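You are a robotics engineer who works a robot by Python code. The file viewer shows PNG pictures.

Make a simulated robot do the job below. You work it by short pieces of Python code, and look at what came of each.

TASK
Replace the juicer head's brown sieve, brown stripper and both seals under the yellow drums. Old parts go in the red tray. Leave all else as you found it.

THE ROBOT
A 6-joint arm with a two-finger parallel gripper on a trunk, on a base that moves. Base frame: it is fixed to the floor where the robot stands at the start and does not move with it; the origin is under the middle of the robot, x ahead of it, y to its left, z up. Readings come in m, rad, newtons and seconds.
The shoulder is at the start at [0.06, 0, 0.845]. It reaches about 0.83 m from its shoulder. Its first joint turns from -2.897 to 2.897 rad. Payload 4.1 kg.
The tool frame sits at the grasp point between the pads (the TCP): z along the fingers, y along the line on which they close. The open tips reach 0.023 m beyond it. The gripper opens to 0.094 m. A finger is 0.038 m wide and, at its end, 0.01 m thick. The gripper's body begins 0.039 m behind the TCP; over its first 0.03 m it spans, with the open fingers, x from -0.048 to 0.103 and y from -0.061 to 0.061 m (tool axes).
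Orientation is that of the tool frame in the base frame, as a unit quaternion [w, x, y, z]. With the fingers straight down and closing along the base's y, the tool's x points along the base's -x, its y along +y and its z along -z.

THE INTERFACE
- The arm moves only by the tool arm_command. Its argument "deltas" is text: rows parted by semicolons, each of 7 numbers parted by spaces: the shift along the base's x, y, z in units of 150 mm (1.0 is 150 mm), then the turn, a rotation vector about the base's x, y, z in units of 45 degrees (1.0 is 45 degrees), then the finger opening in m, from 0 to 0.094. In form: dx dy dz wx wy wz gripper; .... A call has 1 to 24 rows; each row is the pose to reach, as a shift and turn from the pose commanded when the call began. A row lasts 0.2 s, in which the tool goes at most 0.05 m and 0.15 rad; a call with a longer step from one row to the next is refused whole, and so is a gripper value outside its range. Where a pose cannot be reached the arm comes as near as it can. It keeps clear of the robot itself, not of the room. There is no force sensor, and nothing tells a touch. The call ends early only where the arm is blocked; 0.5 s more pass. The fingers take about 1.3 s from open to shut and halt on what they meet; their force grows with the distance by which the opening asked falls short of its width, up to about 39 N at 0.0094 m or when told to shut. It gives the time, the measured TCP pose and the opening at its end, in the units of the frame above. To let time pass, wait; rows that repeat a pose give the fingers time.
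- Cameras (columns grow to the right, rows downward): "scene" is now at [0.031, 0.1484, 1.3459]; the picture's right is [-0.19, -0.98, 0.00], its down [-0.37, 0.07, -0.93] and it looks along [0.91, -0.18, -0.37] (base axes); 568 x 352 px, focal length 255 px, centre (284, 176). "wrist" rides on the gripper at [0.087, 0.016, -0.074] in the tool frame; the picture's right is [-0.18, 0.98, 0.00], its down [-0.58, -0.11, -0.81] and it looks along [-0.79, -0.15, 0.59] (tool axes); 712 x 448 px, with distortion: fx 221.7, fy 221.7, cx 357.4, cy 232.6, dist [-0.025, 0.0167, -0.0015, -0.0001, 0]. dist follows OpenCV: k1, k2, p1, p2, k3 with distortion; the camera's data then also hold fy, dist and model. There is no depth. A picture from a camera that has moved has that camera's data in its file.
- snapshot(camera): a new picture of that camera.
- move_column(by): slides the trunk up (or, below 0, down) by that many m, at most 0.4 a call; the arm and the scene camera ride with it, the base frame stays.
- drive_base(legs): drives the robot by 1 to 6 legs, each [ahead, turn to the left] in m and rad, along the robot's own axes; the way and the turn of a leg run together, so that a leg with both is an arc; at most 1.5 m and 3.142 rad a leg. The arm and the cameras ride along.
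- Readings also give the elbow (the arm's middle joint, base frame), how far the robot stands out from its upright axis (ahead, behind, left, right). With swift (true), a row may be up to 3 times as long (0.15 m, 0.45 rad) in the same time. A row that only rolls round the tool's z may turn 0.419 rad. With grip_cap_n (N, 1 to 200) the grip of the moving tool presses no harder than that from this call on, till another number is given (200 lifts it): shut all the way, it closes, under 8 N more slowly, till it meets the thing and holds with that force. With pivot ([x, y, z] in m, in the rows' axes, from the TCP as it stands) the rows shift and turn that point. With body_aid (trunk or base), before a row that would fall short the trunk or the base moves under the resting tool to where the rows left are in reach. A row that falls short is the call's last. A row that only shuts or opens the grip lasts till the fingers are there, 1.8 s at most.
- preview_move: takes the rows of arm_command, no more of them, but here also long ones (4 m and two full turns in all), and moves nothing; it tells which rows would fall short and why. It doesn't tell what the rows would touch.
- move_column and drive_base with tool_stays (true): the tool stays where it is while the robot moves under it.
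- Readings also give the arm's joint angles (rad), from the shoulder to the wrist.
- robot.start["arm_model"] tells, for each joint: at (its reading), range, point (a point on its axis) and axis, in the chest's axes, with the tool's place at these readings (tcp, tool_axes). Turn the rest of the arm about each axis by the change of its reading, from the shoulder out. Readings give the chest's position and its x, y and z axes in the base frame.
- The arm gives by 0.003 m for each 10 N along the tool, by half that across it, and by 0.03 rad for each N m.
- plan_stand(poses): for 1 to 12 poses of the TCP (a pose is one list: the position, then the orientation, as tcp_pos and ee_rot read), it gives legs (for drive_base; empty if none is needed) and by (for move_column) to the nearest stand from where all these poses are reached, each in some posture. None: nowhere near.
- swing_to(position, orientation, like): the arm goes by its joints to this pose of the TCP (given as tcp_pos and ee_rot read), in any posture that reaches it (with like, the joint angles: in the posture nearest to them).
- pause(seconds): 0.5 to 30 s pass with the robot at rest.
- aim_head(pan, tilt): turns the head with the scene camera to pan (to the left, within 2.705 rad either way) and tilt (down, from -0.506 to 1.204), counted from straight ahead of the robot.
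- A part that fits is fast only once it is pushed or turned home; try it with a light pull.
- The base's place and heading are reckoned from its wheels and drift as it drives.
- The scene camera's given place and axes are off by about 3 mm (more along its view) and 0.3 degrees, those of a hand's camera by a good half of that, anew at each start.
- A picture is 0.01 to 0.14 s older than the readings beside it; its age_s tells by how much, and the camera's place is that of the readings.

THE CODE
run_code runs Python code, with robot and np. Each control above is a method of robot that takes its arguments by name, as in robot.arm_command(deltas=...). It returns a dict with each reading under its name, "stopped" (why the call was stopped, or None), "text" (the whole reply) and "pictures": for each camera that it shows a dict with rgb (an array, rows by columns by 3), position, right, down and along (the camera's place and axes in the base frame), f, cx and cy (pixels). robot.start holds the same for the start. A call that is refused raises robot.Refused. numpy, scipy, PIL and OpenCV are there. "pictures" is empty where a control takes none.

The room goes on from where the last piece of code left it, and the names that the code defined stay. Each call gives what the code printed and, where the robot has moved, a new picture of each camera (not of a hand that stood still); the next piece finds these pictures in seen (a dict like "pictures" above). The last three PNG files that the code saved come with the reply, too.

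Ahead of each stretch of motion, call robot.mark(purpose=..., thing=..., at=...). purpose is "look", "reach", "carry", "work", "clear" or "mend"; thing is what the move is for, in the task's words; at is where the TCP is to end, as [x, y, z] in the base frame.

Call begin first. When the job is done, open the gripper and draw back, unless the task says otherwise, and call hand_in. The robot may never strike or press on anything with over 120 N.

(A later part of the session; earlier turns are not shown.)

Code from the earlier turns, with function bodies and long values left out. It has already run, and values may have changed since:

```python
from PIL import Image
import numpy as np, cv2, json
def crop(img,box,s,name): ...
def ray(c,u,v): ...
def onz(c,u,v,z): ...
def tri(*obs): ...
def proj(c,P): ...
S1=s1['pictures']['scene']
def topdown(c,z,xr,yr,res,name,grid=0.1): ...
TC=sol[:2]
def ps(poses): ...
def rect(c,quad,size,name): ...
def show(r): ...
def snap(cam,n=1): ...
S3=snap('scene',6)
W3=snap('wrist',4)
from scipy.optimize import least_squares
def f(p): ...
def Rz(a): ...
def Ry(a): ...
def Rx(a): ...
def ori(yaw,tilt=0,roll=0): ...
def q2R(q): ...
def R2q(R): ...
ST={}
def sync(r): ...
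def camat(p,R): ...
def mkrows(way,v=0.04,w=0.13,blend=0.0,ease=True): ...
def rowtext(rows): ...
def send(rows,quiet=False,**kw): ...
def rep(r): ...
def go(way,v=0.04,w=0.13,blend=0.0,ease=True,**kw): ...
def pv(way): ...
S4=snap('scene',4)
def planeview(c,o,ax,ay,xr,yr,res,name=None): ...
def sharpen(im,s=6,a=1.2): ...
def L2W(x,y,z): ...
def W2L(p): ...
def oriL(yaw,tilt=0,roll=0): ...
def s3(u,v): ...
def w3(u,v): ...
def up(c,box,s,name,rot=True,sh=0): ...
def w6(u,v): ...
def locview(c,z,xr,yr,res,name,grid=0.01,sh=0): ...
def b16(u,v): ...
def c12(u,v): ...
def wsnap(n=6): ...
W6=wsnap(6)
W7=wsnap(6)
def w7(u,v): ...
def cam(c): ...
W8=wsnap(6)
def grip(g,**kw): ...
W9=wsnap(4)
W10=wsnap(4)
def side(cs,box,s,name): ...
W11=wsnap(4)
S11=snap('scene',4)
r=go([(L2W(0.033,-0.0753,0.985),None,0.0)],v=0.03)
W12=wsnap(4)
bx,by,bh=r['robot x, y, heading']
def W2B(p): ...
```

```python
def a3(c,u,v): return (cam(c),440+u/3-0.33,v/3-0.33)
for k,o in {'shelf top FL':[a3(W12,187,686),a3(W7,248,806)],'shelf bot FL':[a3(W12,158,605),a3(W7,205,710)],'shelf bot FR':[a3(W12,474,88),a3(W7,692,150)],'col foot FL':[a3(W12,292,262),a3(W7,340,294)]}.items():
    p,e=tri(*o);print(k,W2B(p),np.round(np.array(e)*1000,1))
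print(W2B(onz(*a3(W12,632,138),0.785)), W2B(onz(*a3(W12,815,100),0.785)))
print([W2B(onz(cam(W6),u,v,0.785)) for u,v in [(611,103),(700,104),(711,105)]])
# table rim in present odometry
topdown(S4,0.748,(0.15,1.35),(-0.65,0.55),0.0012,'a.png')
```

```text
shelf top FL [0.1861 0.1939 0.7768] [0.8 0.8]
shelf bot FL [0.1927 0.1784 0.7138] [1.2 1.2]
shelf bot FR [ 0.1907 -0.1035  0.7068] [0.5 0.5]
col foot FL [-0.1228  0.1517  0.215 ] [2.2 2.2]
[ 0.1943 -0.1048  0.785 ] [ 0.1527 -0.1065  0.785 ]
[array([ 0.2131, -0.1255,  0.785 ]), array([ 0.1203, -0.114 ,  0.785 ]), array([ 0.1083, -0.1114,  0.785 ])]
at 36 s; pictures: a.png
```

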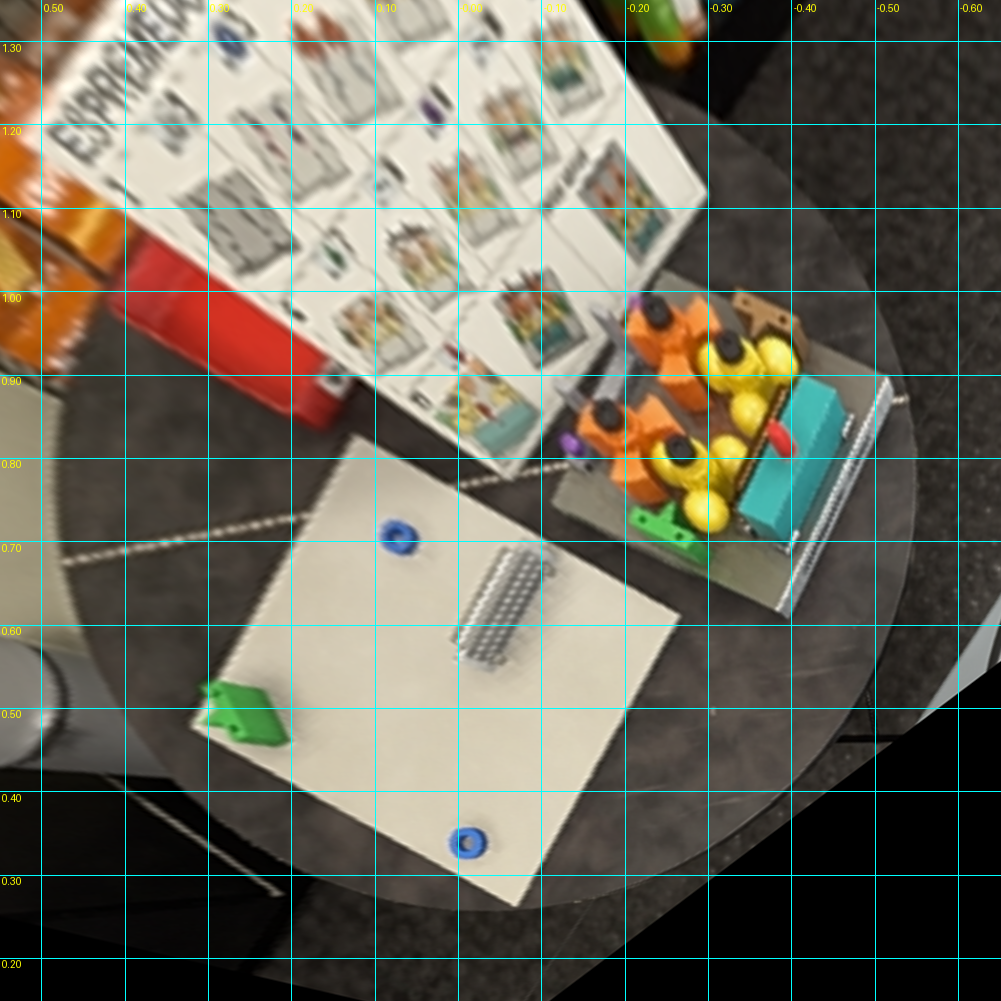

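```python
S12=snap('scene',4)
pts=[(57,253),(62,285),(85,312),(140,335),(200,338),(250,328),(300,305),(340,265),(355,222),(348,185),(70,200),(90,165),(120,145)]
P=np.array([onz(S12,u,v,0.748)[:2] for u,v in pts])
A=np.c_[2*P,np.ones(len(P))];sol=np.linalg.lstsq(A,(P**2).sum(1),rcond=None)[0]
print(sol[:2],np.sqrt(sol[2]+sol[:2]@sol[:2]),np.linalg.norm(P-sol[:2],axis=1))
topdown(S12,0.0,(-0.7,1.8),(-0.6,1.9),0.0025,'a.png',0.25)
up(S12,(0,60,260,300),5,'b.png')
```

```text
[ 0.7821 -0.0145] 0.5354395321859127 [0.5156 0.5277 0.5314 0.5346 0.5401 0.5459 0.5523 0.5491 0.5337 0.5057
 0.5148 0.5562 0.551 ]
at 36 s; pictures: a.png, b.png
```

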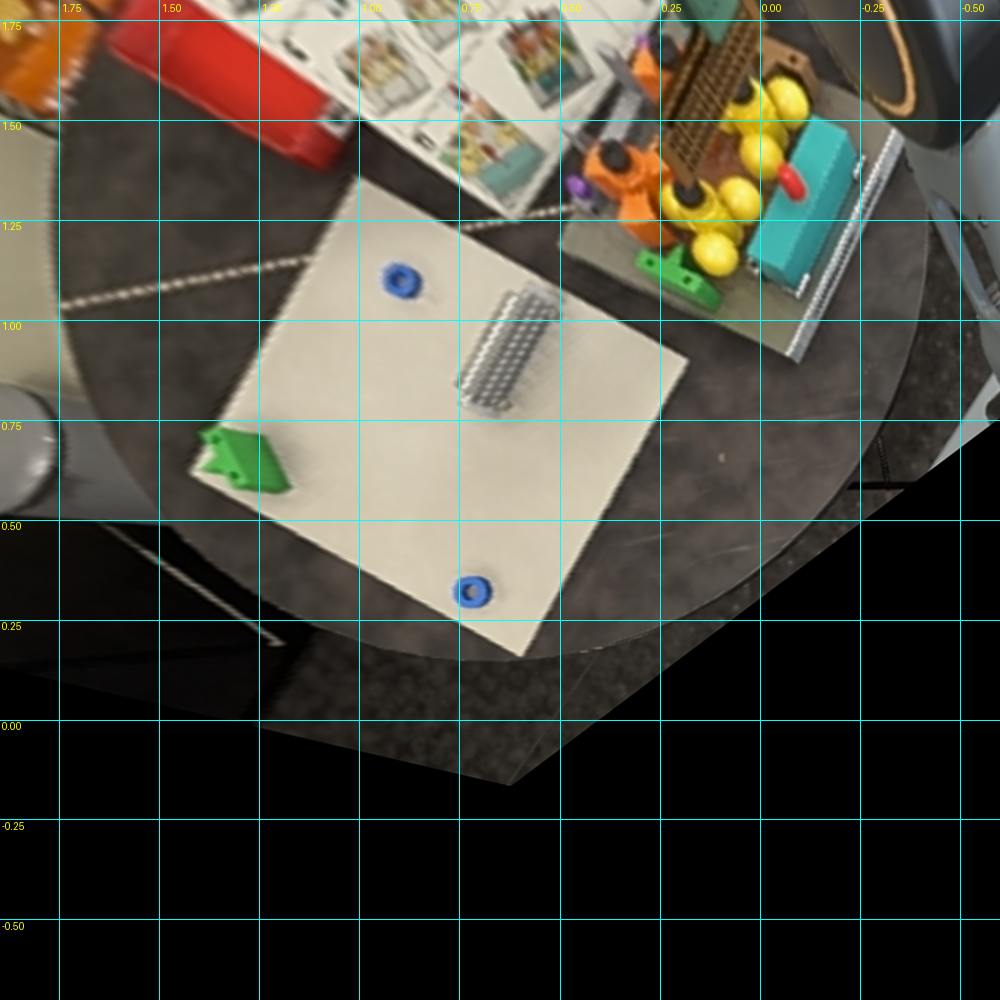

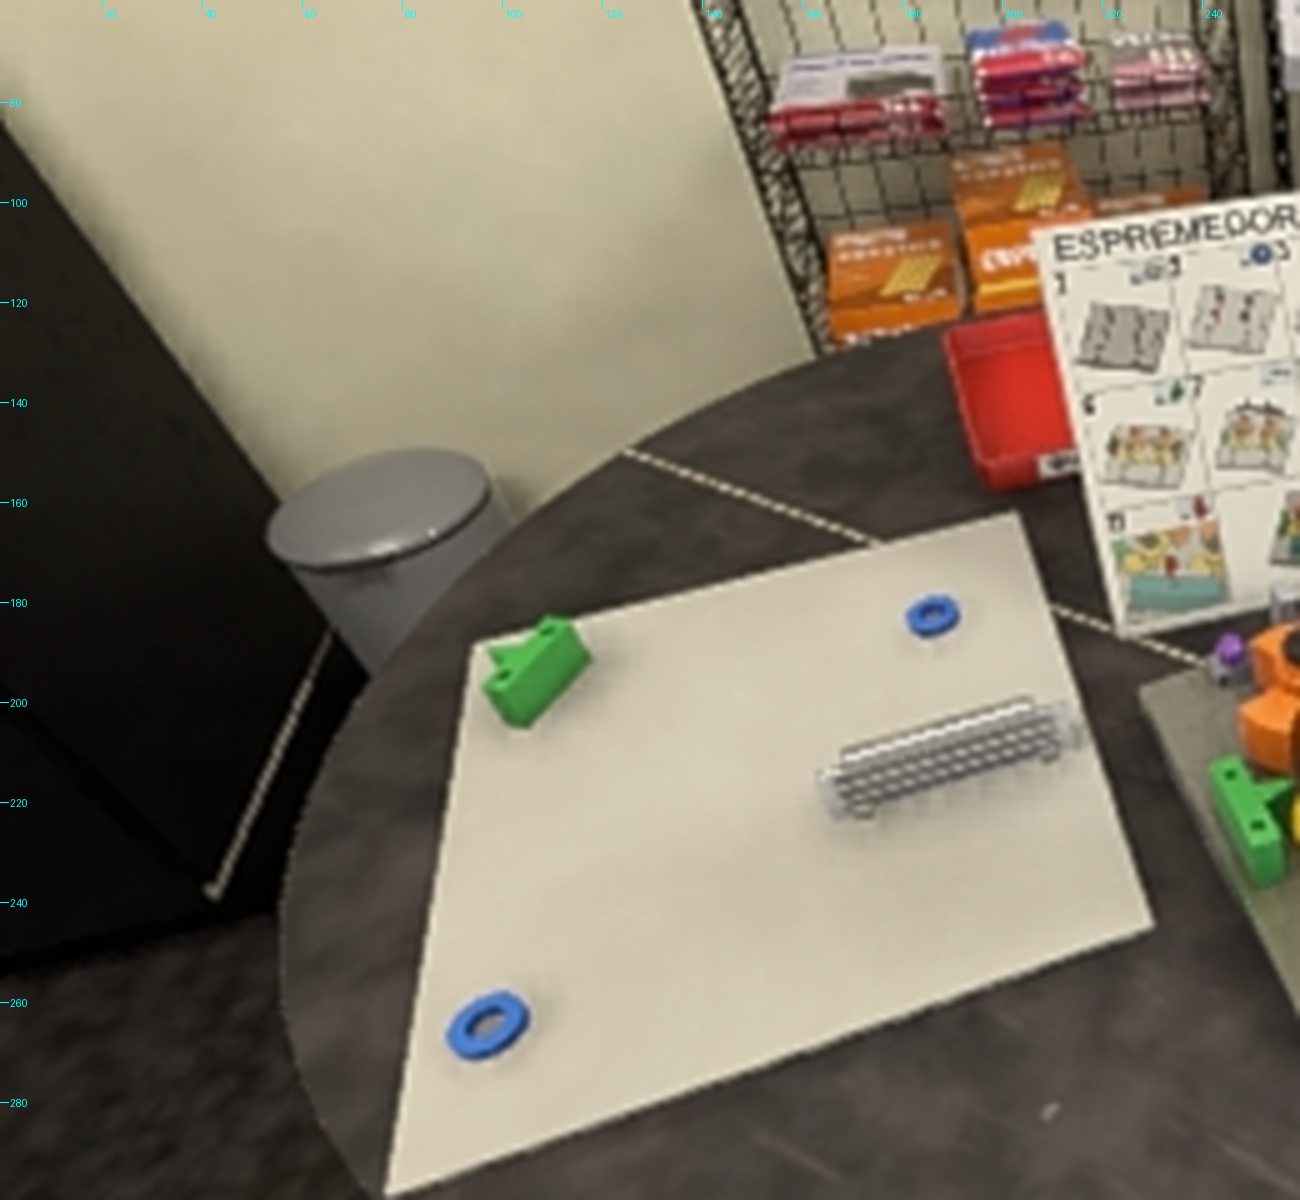

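```python
TCo=np.array([0.772,-0.037])   # table centre in odometry frame
def base(): return np.array(ST['r']['robot x, y, heading'],float)
def wrap(a): return (a+np.pi)%(2*np.pi)-np.pi
def polar():
    b=base();d=b[:2]-TCo;return np.degrees(np.arctan2(d[1],d[0]))%360,np.linalg.norm(d),np.degrees(b[2])
def onrim(phi,D): return TCo+D*np.array([np.cos(np.radians(phi)),np.sin(np.radians(phi))])
def arc_to(g,back=False):
    b=base();d=Rz(-np.degrees(b[2]))[:2,:2]@(g-b[:2])
    if back: a=np.arctan2(-d[1],-d[0]);sg=-1
    else: a=np.arctan2(d[1],d[0]);sg=1
    L=np.linalg.norm(d)*(a/np.sin(a) if abs(a)>1e-6 else 1)
    return [sg*L,2*a]
def drive(legs,**kw):
    r=robot.drive_base(legs=[[float(a),float(b)] for a,b in legs],**kw);sync(r);show(r);print('polar',np.round(polar(),3));return r
robot.mark(purpose="carry", thing="brown sieve to the red tray", at=[0.93,0.23,0.83])
ph,D,h=polar()
r=drive([[0,wrap(np.radians(ph-90-h))]],tool_stays=True)
leg=arc_to(onrim(172,0.78));print(leg)
r=drive([leg])
r=robot.aim_head(pan=-0.95,tilt=0.75);ST['r']=r
Sx=snap('scene',3);topdown(Sx,0.748,(0.15,1.35),(-0.65,0.65),0.0012,'a.png')
```

```text
t 50.5 tcp [ 0.8294 -0.4406  0.9861] q [ 0.001  0.966 -0.257  0.001] w 0.011 base [0.4575, -0.7538, 2.652] J [2.059, 0.471, 0.0, 1.333, -0.002, 1.337, -2.028] chest z 0.9432 stopped None
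polar [246.31    0.783 151.948]
[np.float64(0.9978979453152392), np.float64(-1.1493614798034966)]
t 55.9 tcp [ 0.4415 -0.1158  0.9867] q [-0.001 -0.692  0.722  0.   ] w 0.011 base [-0.0052, 0.0697, 1.553] J [2.059, 0.471, 0.0, 1.333, -0.002, 1.337, -2.028] chest z 0.9445 stopped None
polar [172.183   0.784  88.98 ]
at 57 s; pictures: scene, wrist, a.png
```

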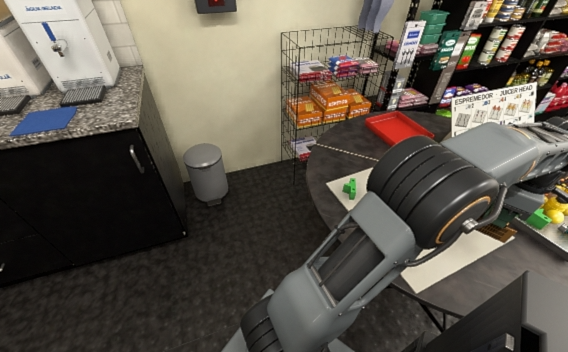

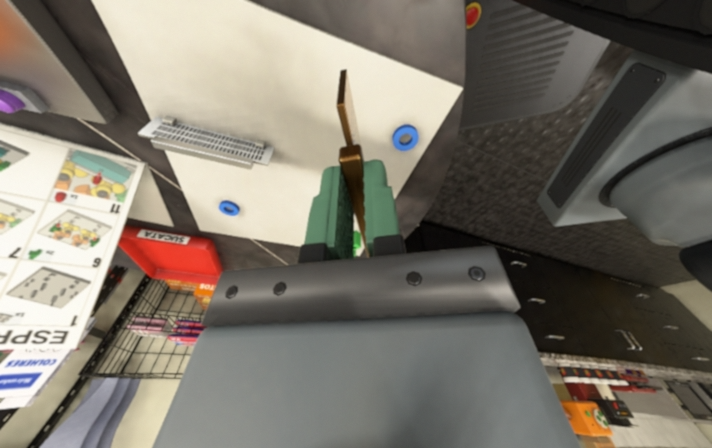

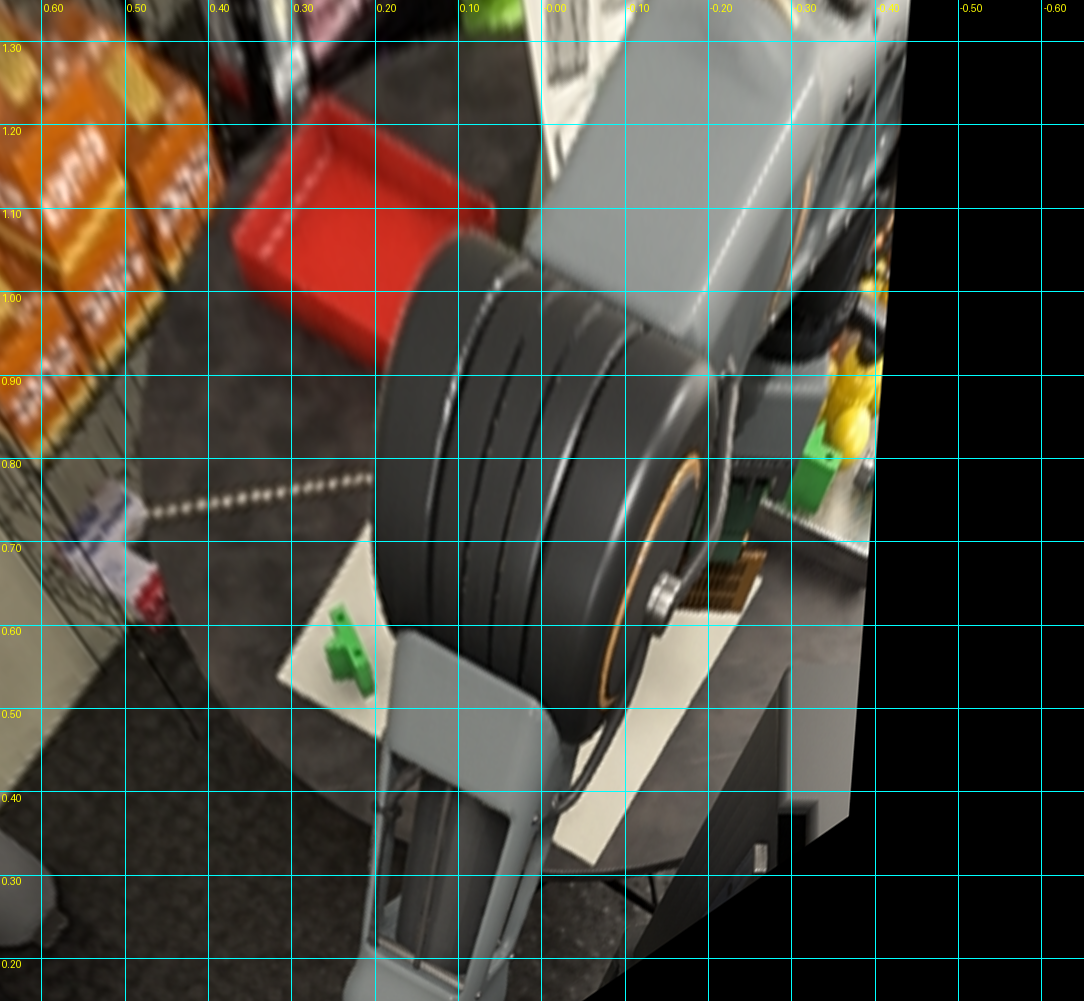

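```python
MAP=dict(M1=(0.610,-0.267),M2=(0.263,-0.070),M3=(0.478,0.322),M4=(0.828,0.123),C=(0.772,-0.037))
TRAY=np.array([(0.0556,0.1786),(0.1684,0.391),(0.3273,0.3057),(0.2237,0.0948)])
TRAY=(Rz(-1.2)[:2,:2]@TRAY.T).T+np.array(MAP['C'])
REG=dict(a=0.,t=np.zeros(2))
def fit2d(A,B):
    A=np.array(A,float);B=np.array(B,float);a0,b0=A.mean(0),B.mean(0);A_=A-a0;B_=B-b0
    an=np.arctan2((A_[:,0]*B_[:,1]-A_[:,1]*B_[:,0]).sum(),(A_*B_).sum());R=Rz(np.degrees(an))[:2,:2];t=b0-R@a0
    return np.degrees(an),t,np.linalg.norm(A@R.T+t-B,axis=1)
def M2O(p): return (Rz(REG['a'])[:2,:2]@np.array(p,float).T).T+REG['t']
def register(d):
    global TCo
    a,t,e=fit2d([MAP[k] for k in d],[np.array(v)[:2] for v in d.values()]);REG.update(a=a,t=t);TCo=M2O(MAP['C']);print('reg',a,t,e,'centre',TCo,'polar',np.round(polar(),3))
register(dict(M1=(0.660,-0.265),M2=(0.312,-0.063),M3=(0.537,0.318)))
print(M2O(TRAY),[onz(Sx,u,v,0.783) for u,v in [(365,119),(398,110.5),(434,134)]])
FEET=np.array([(-0.333,0.253),(-0.153,-0.377),(0.333,-0.253),(0.153,0.377)])
def checkpath(legs):
    b=base().copy();mf=mr=9
    body=np.array([(0.19,-0.108),(0.19,0.195),(0.1,-0.108),(0,-0.108),(-0.12,-0.15),(-0.25,-0.15),(0.19,0.05),(0.19,-0.03),(0.19,0.12)])
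    for L,T in legs:
        for i in range(40):
            b[2]+=T/80;b[:2]+=L/40*np.array([np.cos(b[2]),np.sin(b[2])]);b[2]+=T/80
            Rb=Rz(np.degrees(b[2]))[:2,:2]
            mr=min(mr,np.linalg.norm(body@Rb.T+b[:2]-TCo,axis=1).min()-0.515)
            mf=min(mf,np.linalg.norm(FEET@Rz(REG['a'])[:2,:2].T+TCo-b[:2],axis=1).min()-0.27)
    sh=b[:2]+0.06*np.array([np.cos(b[2]),np.sin(b[2])])
    print('end',b,np.degrees(b[2]),'rim gap',round(mr,3),'foot gap',round(mf,3));return sh
T_=M2O(TRAY);el=(T_[1]-T_[0]+T_[2]-T_[3]);el/=np.linalg.norm(el);es=np.array([el[1],-el[0]])
sv=T_.mean(0)+0.02*es+0.012*el-0.033*el
for ph,D in [(112,0.72),(108,0.74),(105,0.75)]:
    leg=arc_to(onrim(ph,D));sh=checkpath([leg]);print(ph,D,leg,np.linalg.norm(sh-sv))
```

```text
reg -0.9841232302315273 [0.0528 0.0094] [0.0036 0.0033 0.0052] centre [ 0.8241 -0.0409] polar [172.406   0.837  88.98 ]
[[0.8864 0.1355]
 [1.0072 0.3434]
 [1.1628 0.2522]
 [1.0512 0.0454]] [array([0.9956, 0.3548, 0.783 ]), array([1.1673, 0.2506, 0.783 ]), array([1.0472, 0.0578, 0.783 ])]
end [0.5544 0.6268 0.0133] 0.7596124676774281 rim gap 0.053 foot gap 0.126
112 0.72 [np.float64(0.873282888169924), np.float64(-1.5397422613998282)] 0.623843444054312
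end [0.5954 0.663  0.0055] 0.3123785728450039 rim gap 0.083 foot gap 0.145
108 0.74 [np.float64(0.9346966974480415), np.float64(-1.5475479653911723)] 0.6250414937108663
end [ 0.63    0.6836 -0.0162] -0.9310132375742347 rim gap 0.098 foot gap 0.153
105 0.75 [np.float64(0.9809336136824834), np.float64(-1.5692492463753198)] 0.6207524631784257
at 57 s; pictures: none, as the robot has not moved
```

```python
r=drive([arc_to(onrim(106,0.745))])
Sx=snap('scene',3);Wx=wsnap(3)
topdown(Sx,0.783,(0.55,1.45),(-0.2,0.7),0.001,'a.png')
topdown(cam(Wx),0.783,(0.55,1.45),(-0.2,0.7),0.001,'b.png')
```

```text
t 62.4 tcp [0.4626 0.2192 0.9864] q [-0.001 -0.002  1.     0.001] w 0.011 base [0.6278, 0.6734, 0.031] J [2.059, 0.471, 0.0, 1.333, -0.002, 1.337, -2.028] chest z 0.9439 stopped None
polar [105.365   0.741   1.776]
at 62 s; pictures: scene, wrist, a.png, b.png
```

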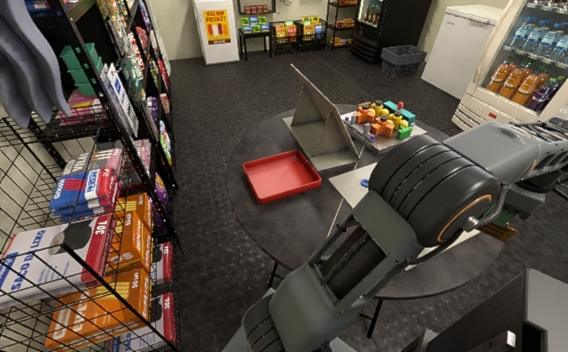

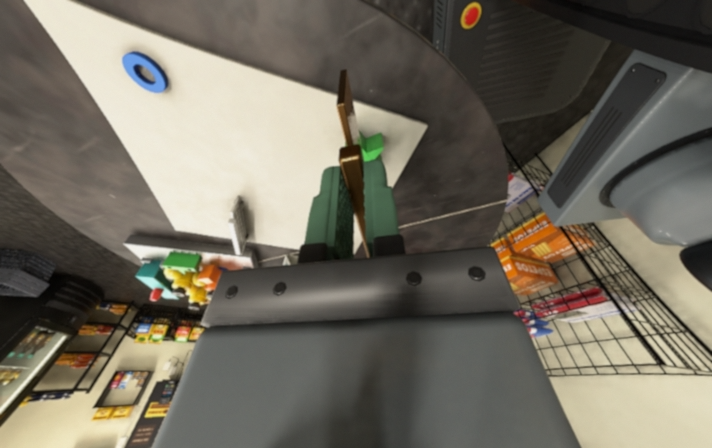

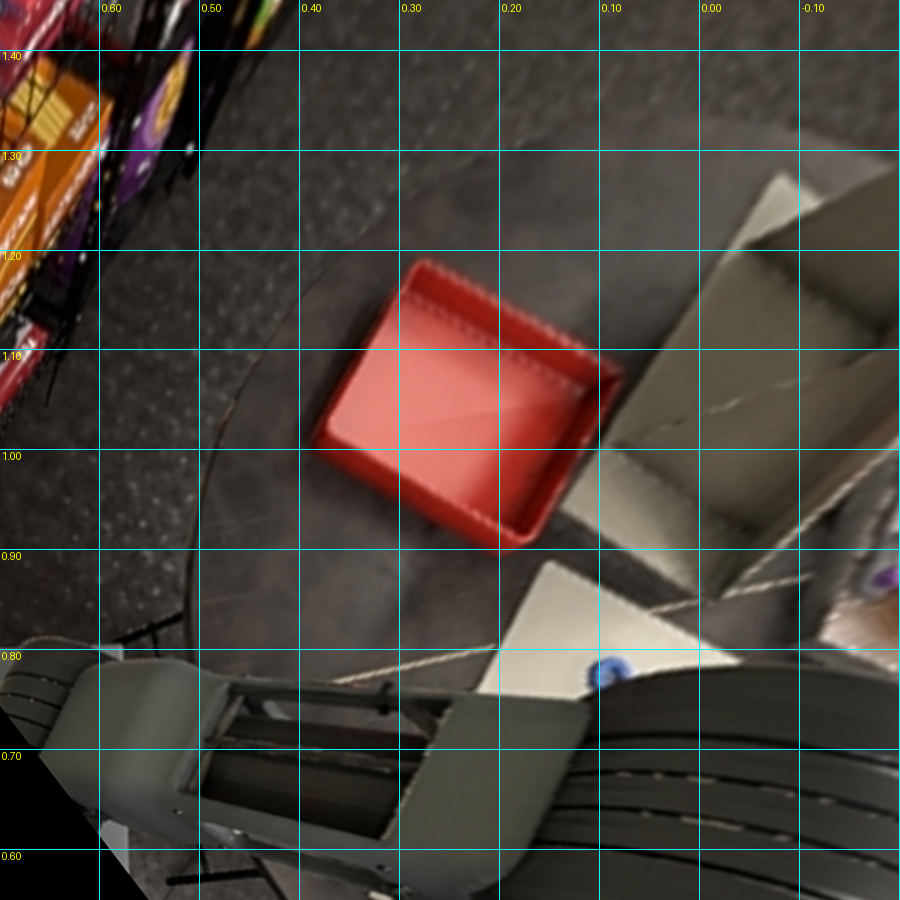

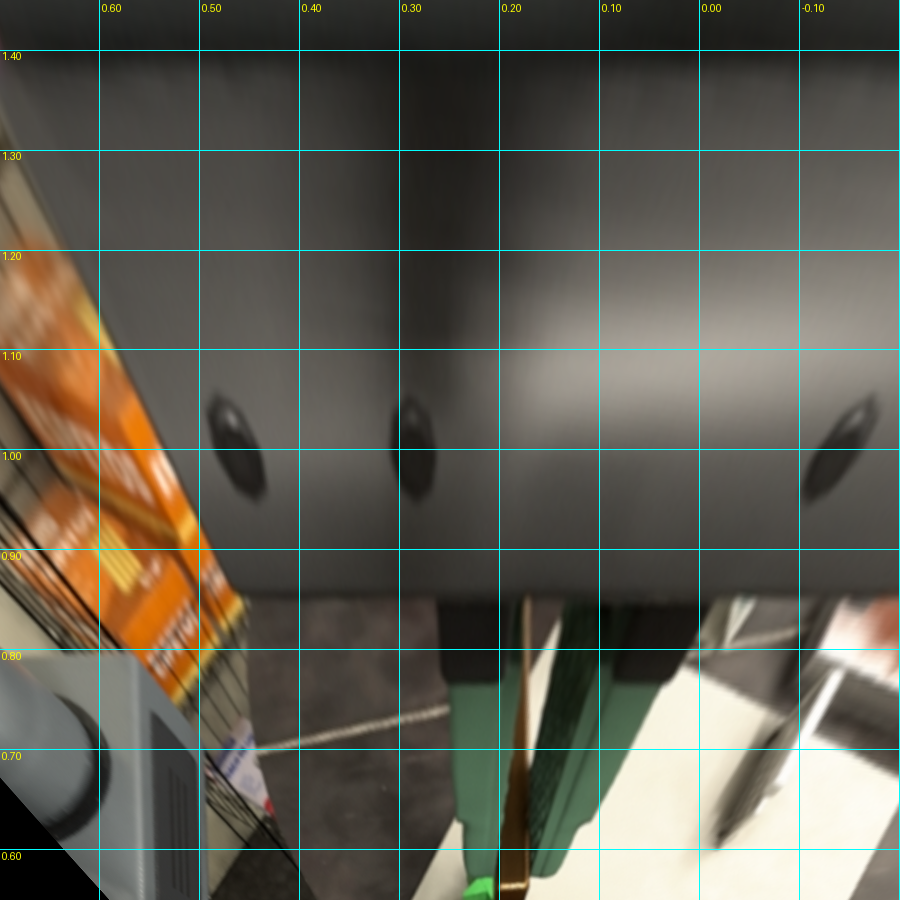

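```python
T_=np.array([(0.907,0.168),(1.022,0.373),(1.191,0.280),(1.079,0.076)])
el=(T_[1]-T_[0]+T_[2]-T_[3]);el/=np.linalg.norm(el);es=np.array([el[1],-el[0]]);ya=np.degrees(np.arctan2(el[1],el[0]))
sv=T_.mean(0)+0.025*es+(0.012-0.033)*el;print(sv,ya)
robot.mark(purpose="carry", thing="brown sieve into the red tray", at=[*sv,0.822])
way=[([0.85,0.31,0.95],ori(35),0.0),([sv[0],sv[1]+0.02,0.90],ori(ya),0.0),([*sv,0.85],ori(ya),0.0)]
pv([(p,R) for p,R,g in way]+[([*sv,0.82],ori(ya))])
r=go(way,blend=0.05)
Wx=wsnap(3);up(Wx,(150,0,550,270),3,'a.png')
```

```text
[1.0614 0.1938] 60.96918982792423
every row is in reach
t 66.7 tcp [1.064  0.1957 0.8509] err mm [2.6 1.9 0.9] rot err deg [-0.18 -0.37 -0.04] w 0.011 J [0.942, 0.977, 0.0, 0.885, 0.003, 1.278, -1.974] chest z 0.9439
at 67 s; pictures: scene, wrist, a.png
```

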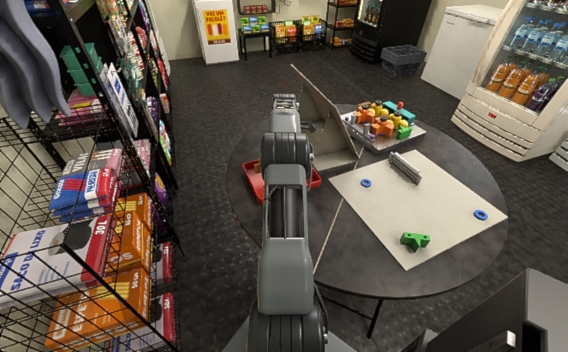

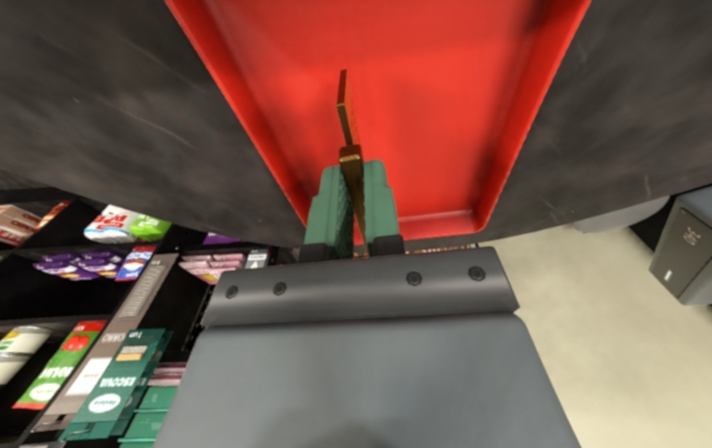

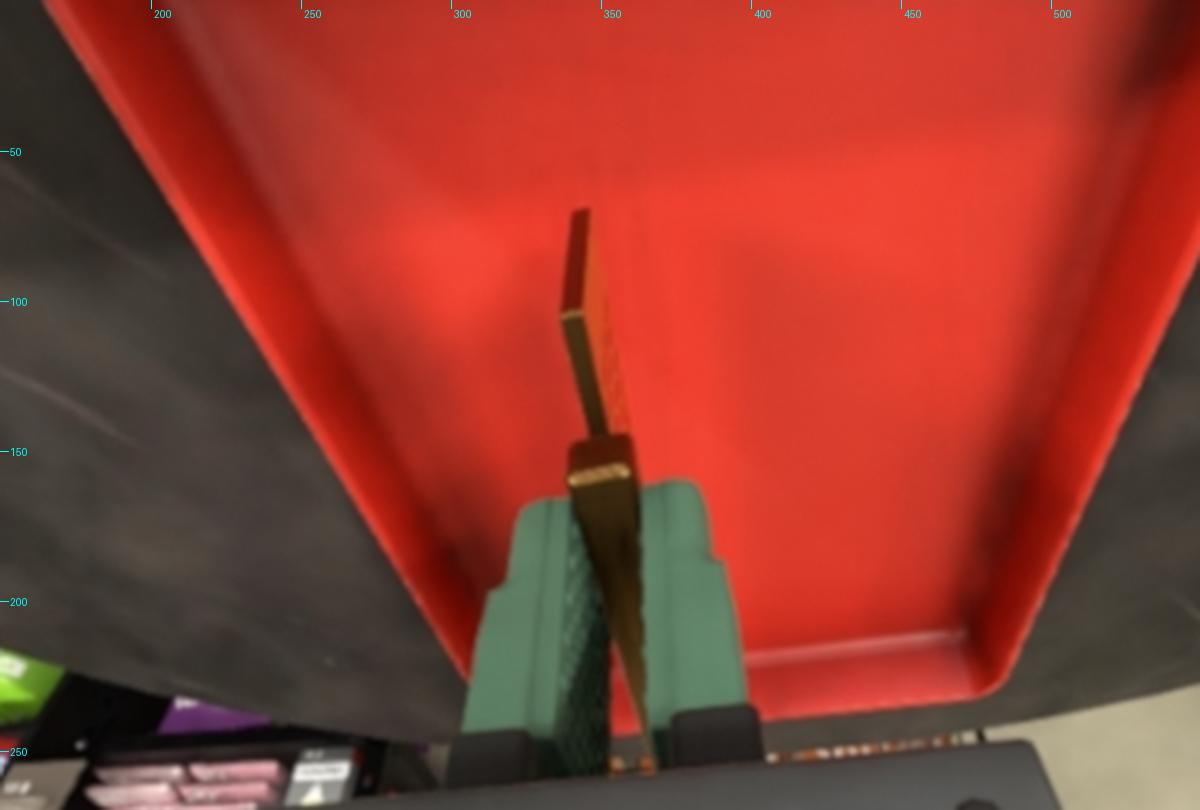

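```python
Rt=ori(ya,0,-45)
B=np.array([*(sv+0.035*es),0.7535]);pt=B-0.0715*Rt[:,2];print(pt)
robot.mark(purpose="carry", thing="brown sieve into the red tray", at=list(pt))
pv([(pt,Rt)])
r=go([(pt+np.array([0,0,0.012]),Rt,0.0)],v=0.02,w=0.12)
r=go([(pt,Rt,0.0)],v=0.005)
Wx=wsnap(3);up(Wx,(150,0,550,270),3,'a.png')
```

```text
[1.0478 0.2013 0.8041]
would fall short: row 1 (row 1: joint 6 at its end (1 is at the shoulder); short by 0.007 m and 0.105 rad; another posture of the arm reaches the last pose; with body_aid the robot looks for a place from which the rows are in reach)
t 69.1 tcp [1.0508 0.2004 0.8208] err mm [ 3.  -0.9  4.7] rot err deg [ 2.68  4.2  -0.24] w 0.011 J [1.044, 0.696, 0.0, 1.628, 1.065, 0.363, -3.002] chest z 0.9439
t 70.4 tcp [1.0523 0.1991 0.8087] err mm [ 4.5 -2.2  4.6] rot err deg [ 2.93  4.7  -0.1 ] w 0.011 J [1.042, 0.726, 0.0, 1.614, 1.077, 0.36, -3.014] chest z 0.9439
at 70 s; pictures: scene, wrist, a.png
```

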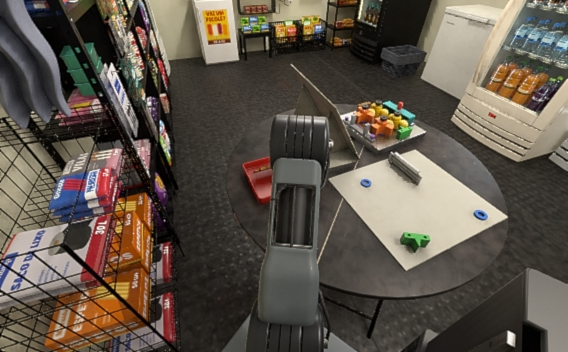

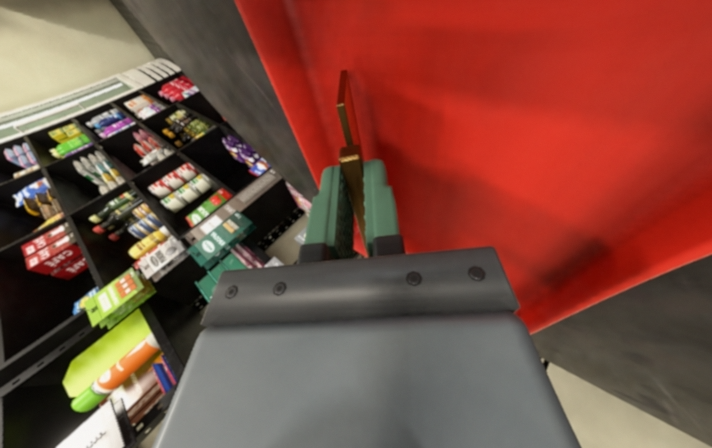

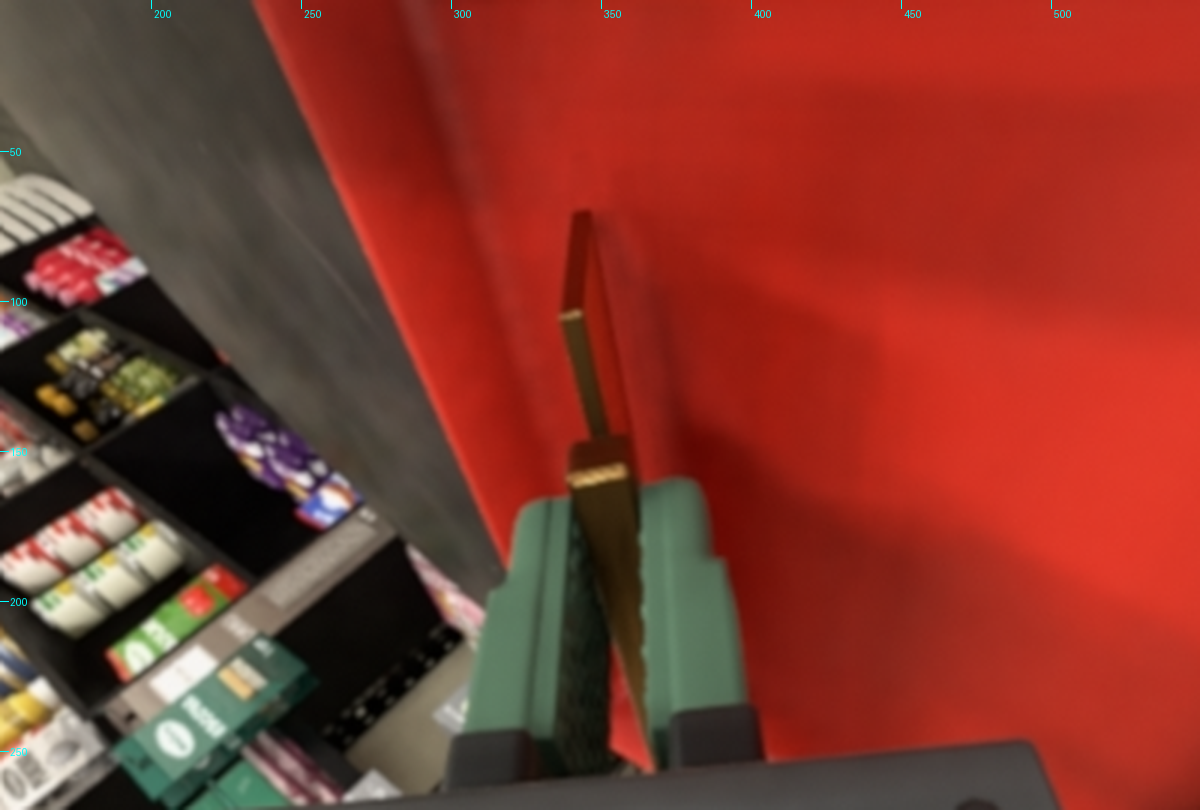

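```python
sync(ST['r'])
def B2W(x,y,z):
    b=base();return np.array([*(b[:2]+Rz(np.degrees(b[2]))[:2,:2]@np.array([x,y])),z])
def hd(): return np.degrees(base()[2])
carry=B2W(0.33,-0.35,1.0)
robot.mark(purpose="clear", thing="brown sieve", at=list(carry))
r=grip(0.036)
p=ST['p'].copy();zt=ST['R'][:,2].copy()
way=[(p-zt*0.035+np.array([0,0,0.01]),ori(ya-2,0,-35),0.036),(p-zt*0.06+np.array([0,0.03,0.08]),ori(ya,0,-12),0.045),(carry,ori(hd()+95),0.05)]
pv([(p,R) for p,R,g in way])
print(ST['r']['text'])
```

```text
t 71.3 tcp [1.0519 0.1994 0.8108] err mm [-0.4  0.3  2.1] rot err deg [0. 0. 0.] w 0.0364 J [1.042, 0.724, 0.0, 1.614, 1.072, 0.36, -3.009] chest z 0.9439
every row is in reach
time: 71.3
tcp_pos: [1.0519, 0.1994, 0.8108]
ee_rot: [0.173, -0.476, 0.812, -0.29]
gripper_width: 0.0364
joint angles: [1.042, 0.724, 0.0, 1.614, 1.072, 0.36, -3.009]
elbow: [0.8144, 0.4796, 1.1559]
joints allow a turn about the tool's z of: [6.109, 0.0]
trunk travel left (down, up): [-0.374, 0.216]
robot x, y, heading: [0.6277, 0.6734, 0.031]
stands out: [0.45, 0.262, 0.268, 0.56]
chest position: [0.6263, 0.6773, 0.9439]
chest axes: [[0.9995, 0.0326, 0.0], [-0.0326, 0.9995, 0.0001], [0.0, -0.0001, 1.0]]
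head pan, tilt: [-0.949, 0.75]
at 71 s; pictures: scene, wrist
```

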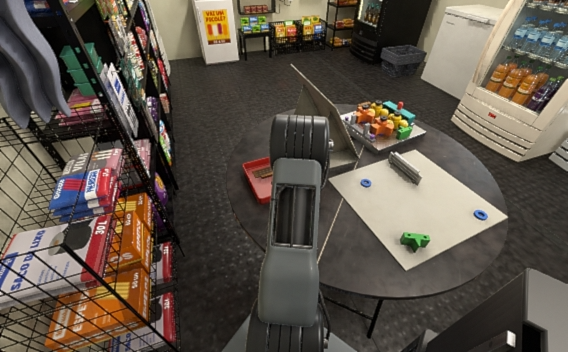

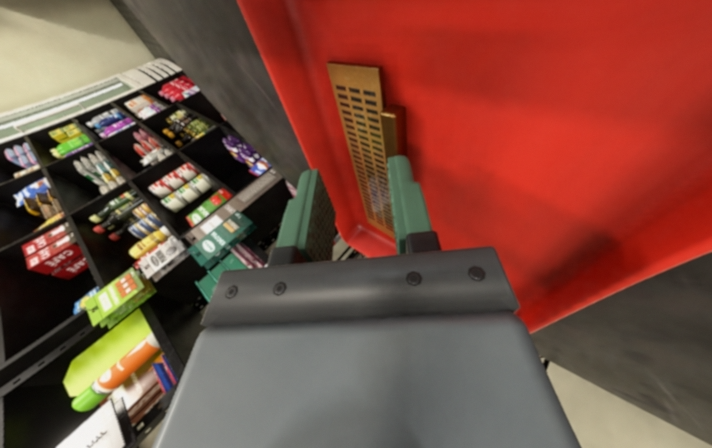

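```python
from scipy.ndimage import map_coordinates
def matreg(cs,search=0.06,z=0.748,apply=True):
    global TCo
    M=np.array([MAP[k] for k in ('M1','M2','M3','M4')]);a,t=REG['a'],REG['t'].copy();cen=M.mean(0)
    for srch in (search,0.02,0.01):
        obs=[]
        for c in cs:
            g=c['rgb'].astype(float).min(2);sat=c['rgb'].astype(float).max(2)-g
            for i in range(4):
                A_,B_=M[i],M[(i+1)%4];e=(B_-A_)/np.linalg.norm(B_-A_);n=np.array([e[1],-e[0]]);n*=np.sign(n@(A_-cen))
                for s_ in np.linspace(0.08,0.92,22):
                    p=A_+(B_-A_)*s_;R_=Rz(a)[:2,:2];ts=np.arange(-srch-0.012,srch+0.012,0.001)
                    Q=(p+ts[:,None]*n)@R_.T+t;Q3=np.c_[Q,np.full(len(Q),z)]
                    if ((Q3-c['position'])@c['along']).min()<0.02: continue
                    uv=proj(c,Q3)
                    if uv.min()<1 or uv[:,0].max()>g.shape[1]-2 or uv[:,1].max()>g.shape[0]-2: continue
                    pr=map_coordinates(g,[uv[:,1],uv[:,0]],order=1)
                    k=10;cs_=np.cumsum(np.r_[0,pr]);j=np.arange(k,len(pr)-k)
                    ins=(cs_[j]-cs_[j-k])/k;out=(cs_[j+k]-cs_[j])/k;d=ins-out;b=np.argmax(d)
                    if d[b]>55 and ins[b]>125: obs.append((p,n,Q[j[b]]-0.0005*(R_@n)))
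        if len(obs)<10: print('matreg: too few',len(obs));return
        P_=np.array([o[0] for o in obs]);N_=np.array([o[1] for o in obs]);Q_=np.array([o[2] for o in obs])
        def f(x):
            R_=Rz(x[0]*100)[:2,:2];return (((Q_-x[1:])@R_-P_)*N_).sum(1)
        s=least_squares(f,[a/100,*t],loss='soft_l1',f_scale=0.003);s=least_squares(f,s.x,loss='cauchy',f_scale=0.002);a,t=s.x[0]*100,s.x[1:]
    inl=np.abs(s.fun)<0.004
    print('matreg a %.2f t'%a,t,'inliers',inl.sum(),'/',len(inl),'normals sv',np.round(np.linalg.svd(N_[inl])[1],1))
    if apply: REG.update(a=a,t=t);TCo=M2O(MAP['C']);print('polar',np.round(polar(),3))
    return a,t
r=go(way,blend=0.03)
Sx=snap('scene',2);matreg([Sx])
MAP['TRAY']=(T_-REG['t'])@Rz(REG['a'])[:2,:2];print(MAP['TRAY'])
TSTAND=polar()
leg=arc_to(onrim(175,0.80),back=True);checkpath([leg]);print(leg)
```

```text
t 74.1 tcp [0.9662 0.3371 0.9991] err mm [-2.2  3.3 -0.9] rot err deg [-0.11 -0.82 -0.13] w 0.0524 J [0.918, 0.23, 0.0, 1.639, 0.01, 1.264, -2.578] chest z 0.9439
matreg a 1.18 t [ 0.0841 -0.0169] inliers 62 / 84 normals sv [6.3 4.7]
polar [107.843   0.747   1.776]
[[0.8265 0.168 ]
 [0.9457 0.3706]
 [1.1127 0.2742]
 [0.9966 0.0725]]
end [0.0597 0.0316 1.6617] 95.2082813903731 rim gap 0.104 foot gap 0.142
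[np.float64(-0.9598385056709535), np.float64(1.630697985427258)]
at 74 s; pictures: scene, wrist
```

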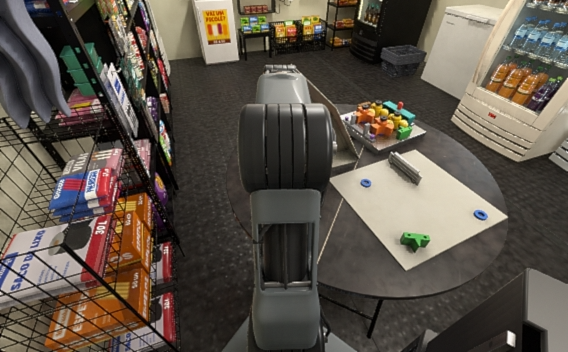

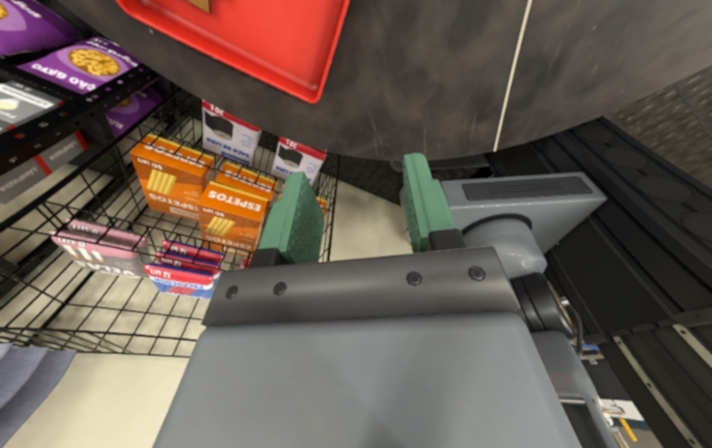

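```python
robot.mark(purpose="reach", thing="black knob of the right yellow drum", at=[0.846,-0.376,0.87])
r=drive([arc_to(onrim(175+REG['a'],0.81),back=True)])
Sx=snap('scene',2);Wx=wsnap(2);matreg([Sx,cam(Wx)])
leg=arc_to(onrim(247+REG['a'],0.78),back=True);checkpath([leg]);print(leg)
```

```text
t 79.7 tcp [0.3923 0.3724 0.9993] q [-0.007  0.997  0.08   0.   ] w 0.0497 base [0.0675, 0.0125, 1.65] J [0.92, 0.232, 0.0, 1.637, 0.01, 1.264, -2.578] chest z 0.9448 stopped None
polar [176.333   0.791  94.538]
matreg a -2.03 t [ 0.0886 -0.0119] inliers 85 / 85 normals sv [6.6 6.4]
polar [173.599   0.796  94.538]
end [ 0.5288 -0.783   2.5426] 145.67896456119868 rim gap 0.087 foot gap 0.097
[np.float64(-0.9508356183395639), np.float64(0.8925775824890589)]
at 80 s; pictures: scene, wrist
```

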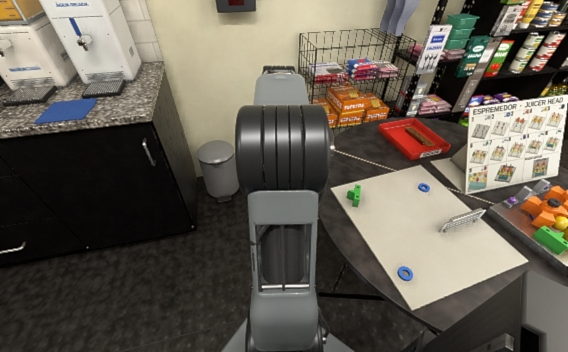

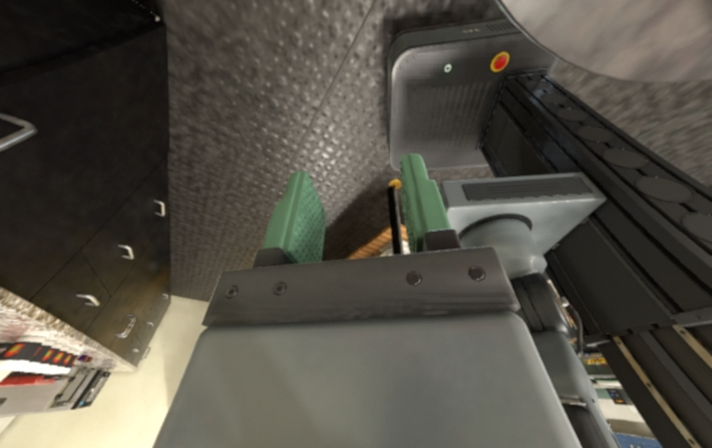

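```python
up(Wx,(300,0,620,270),4,'a.png')
bx,by,bh=base()
for nm,(u,v) in dict(front1=(388,80),front2=(389,150),corner=(398,38),side=(440,24),side2=(500,17),lcorner=(400,170)).items():
    print(nm,[np.round(W2B(onz(cam(Wx),u,v,z)),3) for z in (0.1,0.21)])
for u,v in [(395,185),(340,250),(400,250)]: print(W2B(onz(cam(Wx),u,v,0.0)))
print('foot tip',onz(S3,268,349,0.01),onz(S3,232,316,0.01), onz(W3,497,21,0.01))
```

```text
front1 [array([ 0.257, -0.096,  0.1  ]), array([ 0.264, -0.135,  0.21 ])]
front2 [array([0.251, 0.208, 0.1  ]), array([0.259, 0.134, 0.21 ])]
corner [array([ 0.223, -0.217,  0.1  ]), array([ 0.235, -0.243,  0.21 ])]
side [array([ 0.089, -0.238,  0.1  ]), array([ 0.116, -0.261,  0.21 ])]
side2 [array([-0.095, -0.232,  0.1  ]), array([-0.048, -0.256,  0.21 ])]
lcorner [array([0.191, 0.334, 0.1  ]), array([0.206, 0.247, 0.21 ])]
[0.2039 0.5278 0.    ]
[0.6832 1.2683 0.    ]
[0.1356 1.3138 0.    ]
foot tip [ 0.5852 -0.4021  0.01  ] [ 0.5858 -0.1786  0.01  ] [ 0.5885 -0.397   0.01  ]
at 80 s; pictures: a.png
```

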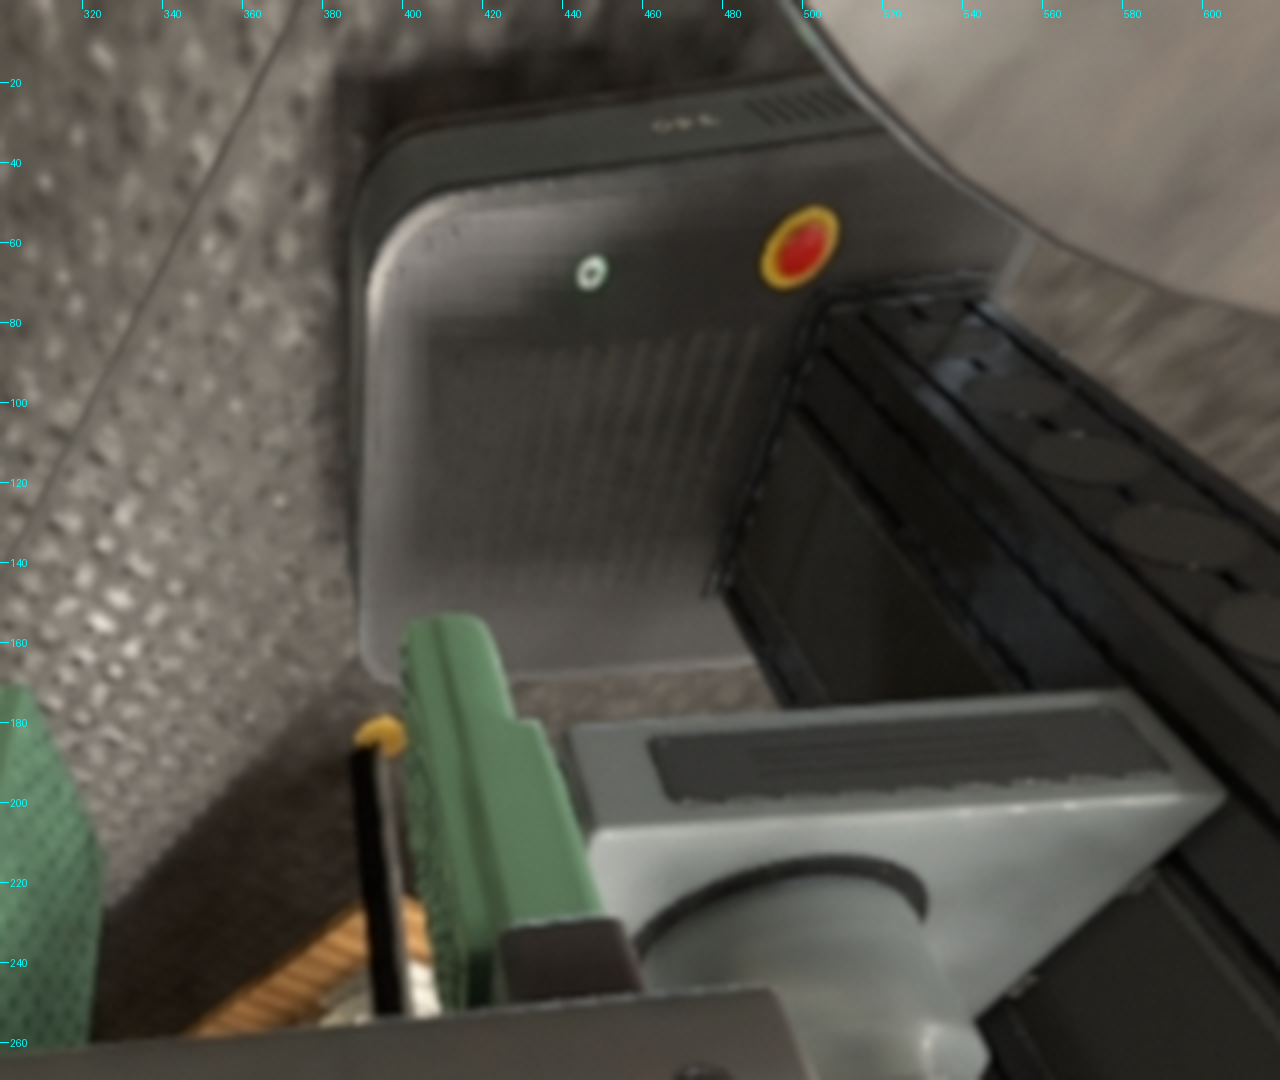

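```python
MAP['FEET']=np.array([(0.586,-0.400),(0.445,0.222),(0.958,0.326),(1.099,-0.296)]);MAP['OBST']=np.array([(0.21,1.13),(0.5,1.12),(1.03,0.80),(-0.56,0.16)])
def checkpath(legs,b=None):
    b=base().copy() if b is None else np.array(b,float);mf=mr=mo=9
    body=np.array([(0.19,-0.108),(0.19,0.195),(0.1,-0.108),(0,-0.108),(-0.12,-0.15),(-0.25,-0.15),(0.19,0.05),(0.19,-0.03),(0.19,0.12)])
    def sq(P,Rb):
        q=np.abs((P-b[:2])@Rb)-0.19;return (np.linalg.norm(np.maximum(q,0),axis=1)-0.07).min()
    for L,T in legs:
        for i in range(40):
            b[2]+=T/80;b[:2]+=L/40*np.array([np.cos(b[2]),np.sin(b[2])]);b[2]+=T/80
            Rb=Rz(np.degrees(b[2]))[:2,:2]
            mr=min(mr,np.linalg.norm(body@Rb.T+b[:2]-TCo,axis=1).min()-0.515)
            mf=min(mf,sq(M2O(MAP['FEET']),Rb));mo=min(mo,sq(M2O(MAP['OBST']),Rb))
    print('end',b[:2],round(np.degrees(b[2]),1),'rim gap',round(mr,3),'foot gap',round(mf,3),'other',round(mo,3));return b,min(mr,mf,mo)
leg=arc_to(onrim(247+REG['a'],0.79),back=True);b,g=checkpath([leg]);checkpath([[0,-1.55]],b)
assert g>0.04
r=drive([leg])
Sx=snap('scene',2);matreg([Sx])
checkpath([[0,wrap(np.radians(57+REG['a'])-base()[2])]])
```

```text
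end [ 0.5246 -0.7921] 144.7 rim gap 0.09 foot gap 0.105 other 0.257
end [ 0.5246 -0.7921] 55.9 rim gap 0.057 foot gap 0.046 other 1.04
t 84.9 tcp [ 0.4546 -0.2795  0.9991] q [-0.006  0.874  0.486 -0.003] w 0.0497 base [0.5073, -0.7546, 2.503] J [0.92, 0.23, 0.0, 1.637, 0.01, 1.264, -2.578] chest z 0.9434 stopped None
polar [242.606   0.764 143.411]
matreg a -3.05 t [0.1055 0.0073] inliers 43 / 46 normals sv [4.8 4.5]
polar [241.771   0.776 143.411]
end [ 0.5073 -0.7546] 54.0 rim gap 0.043 foot gap 0.03 other 1.008
at 85 s; pictures: scene, wrist
```

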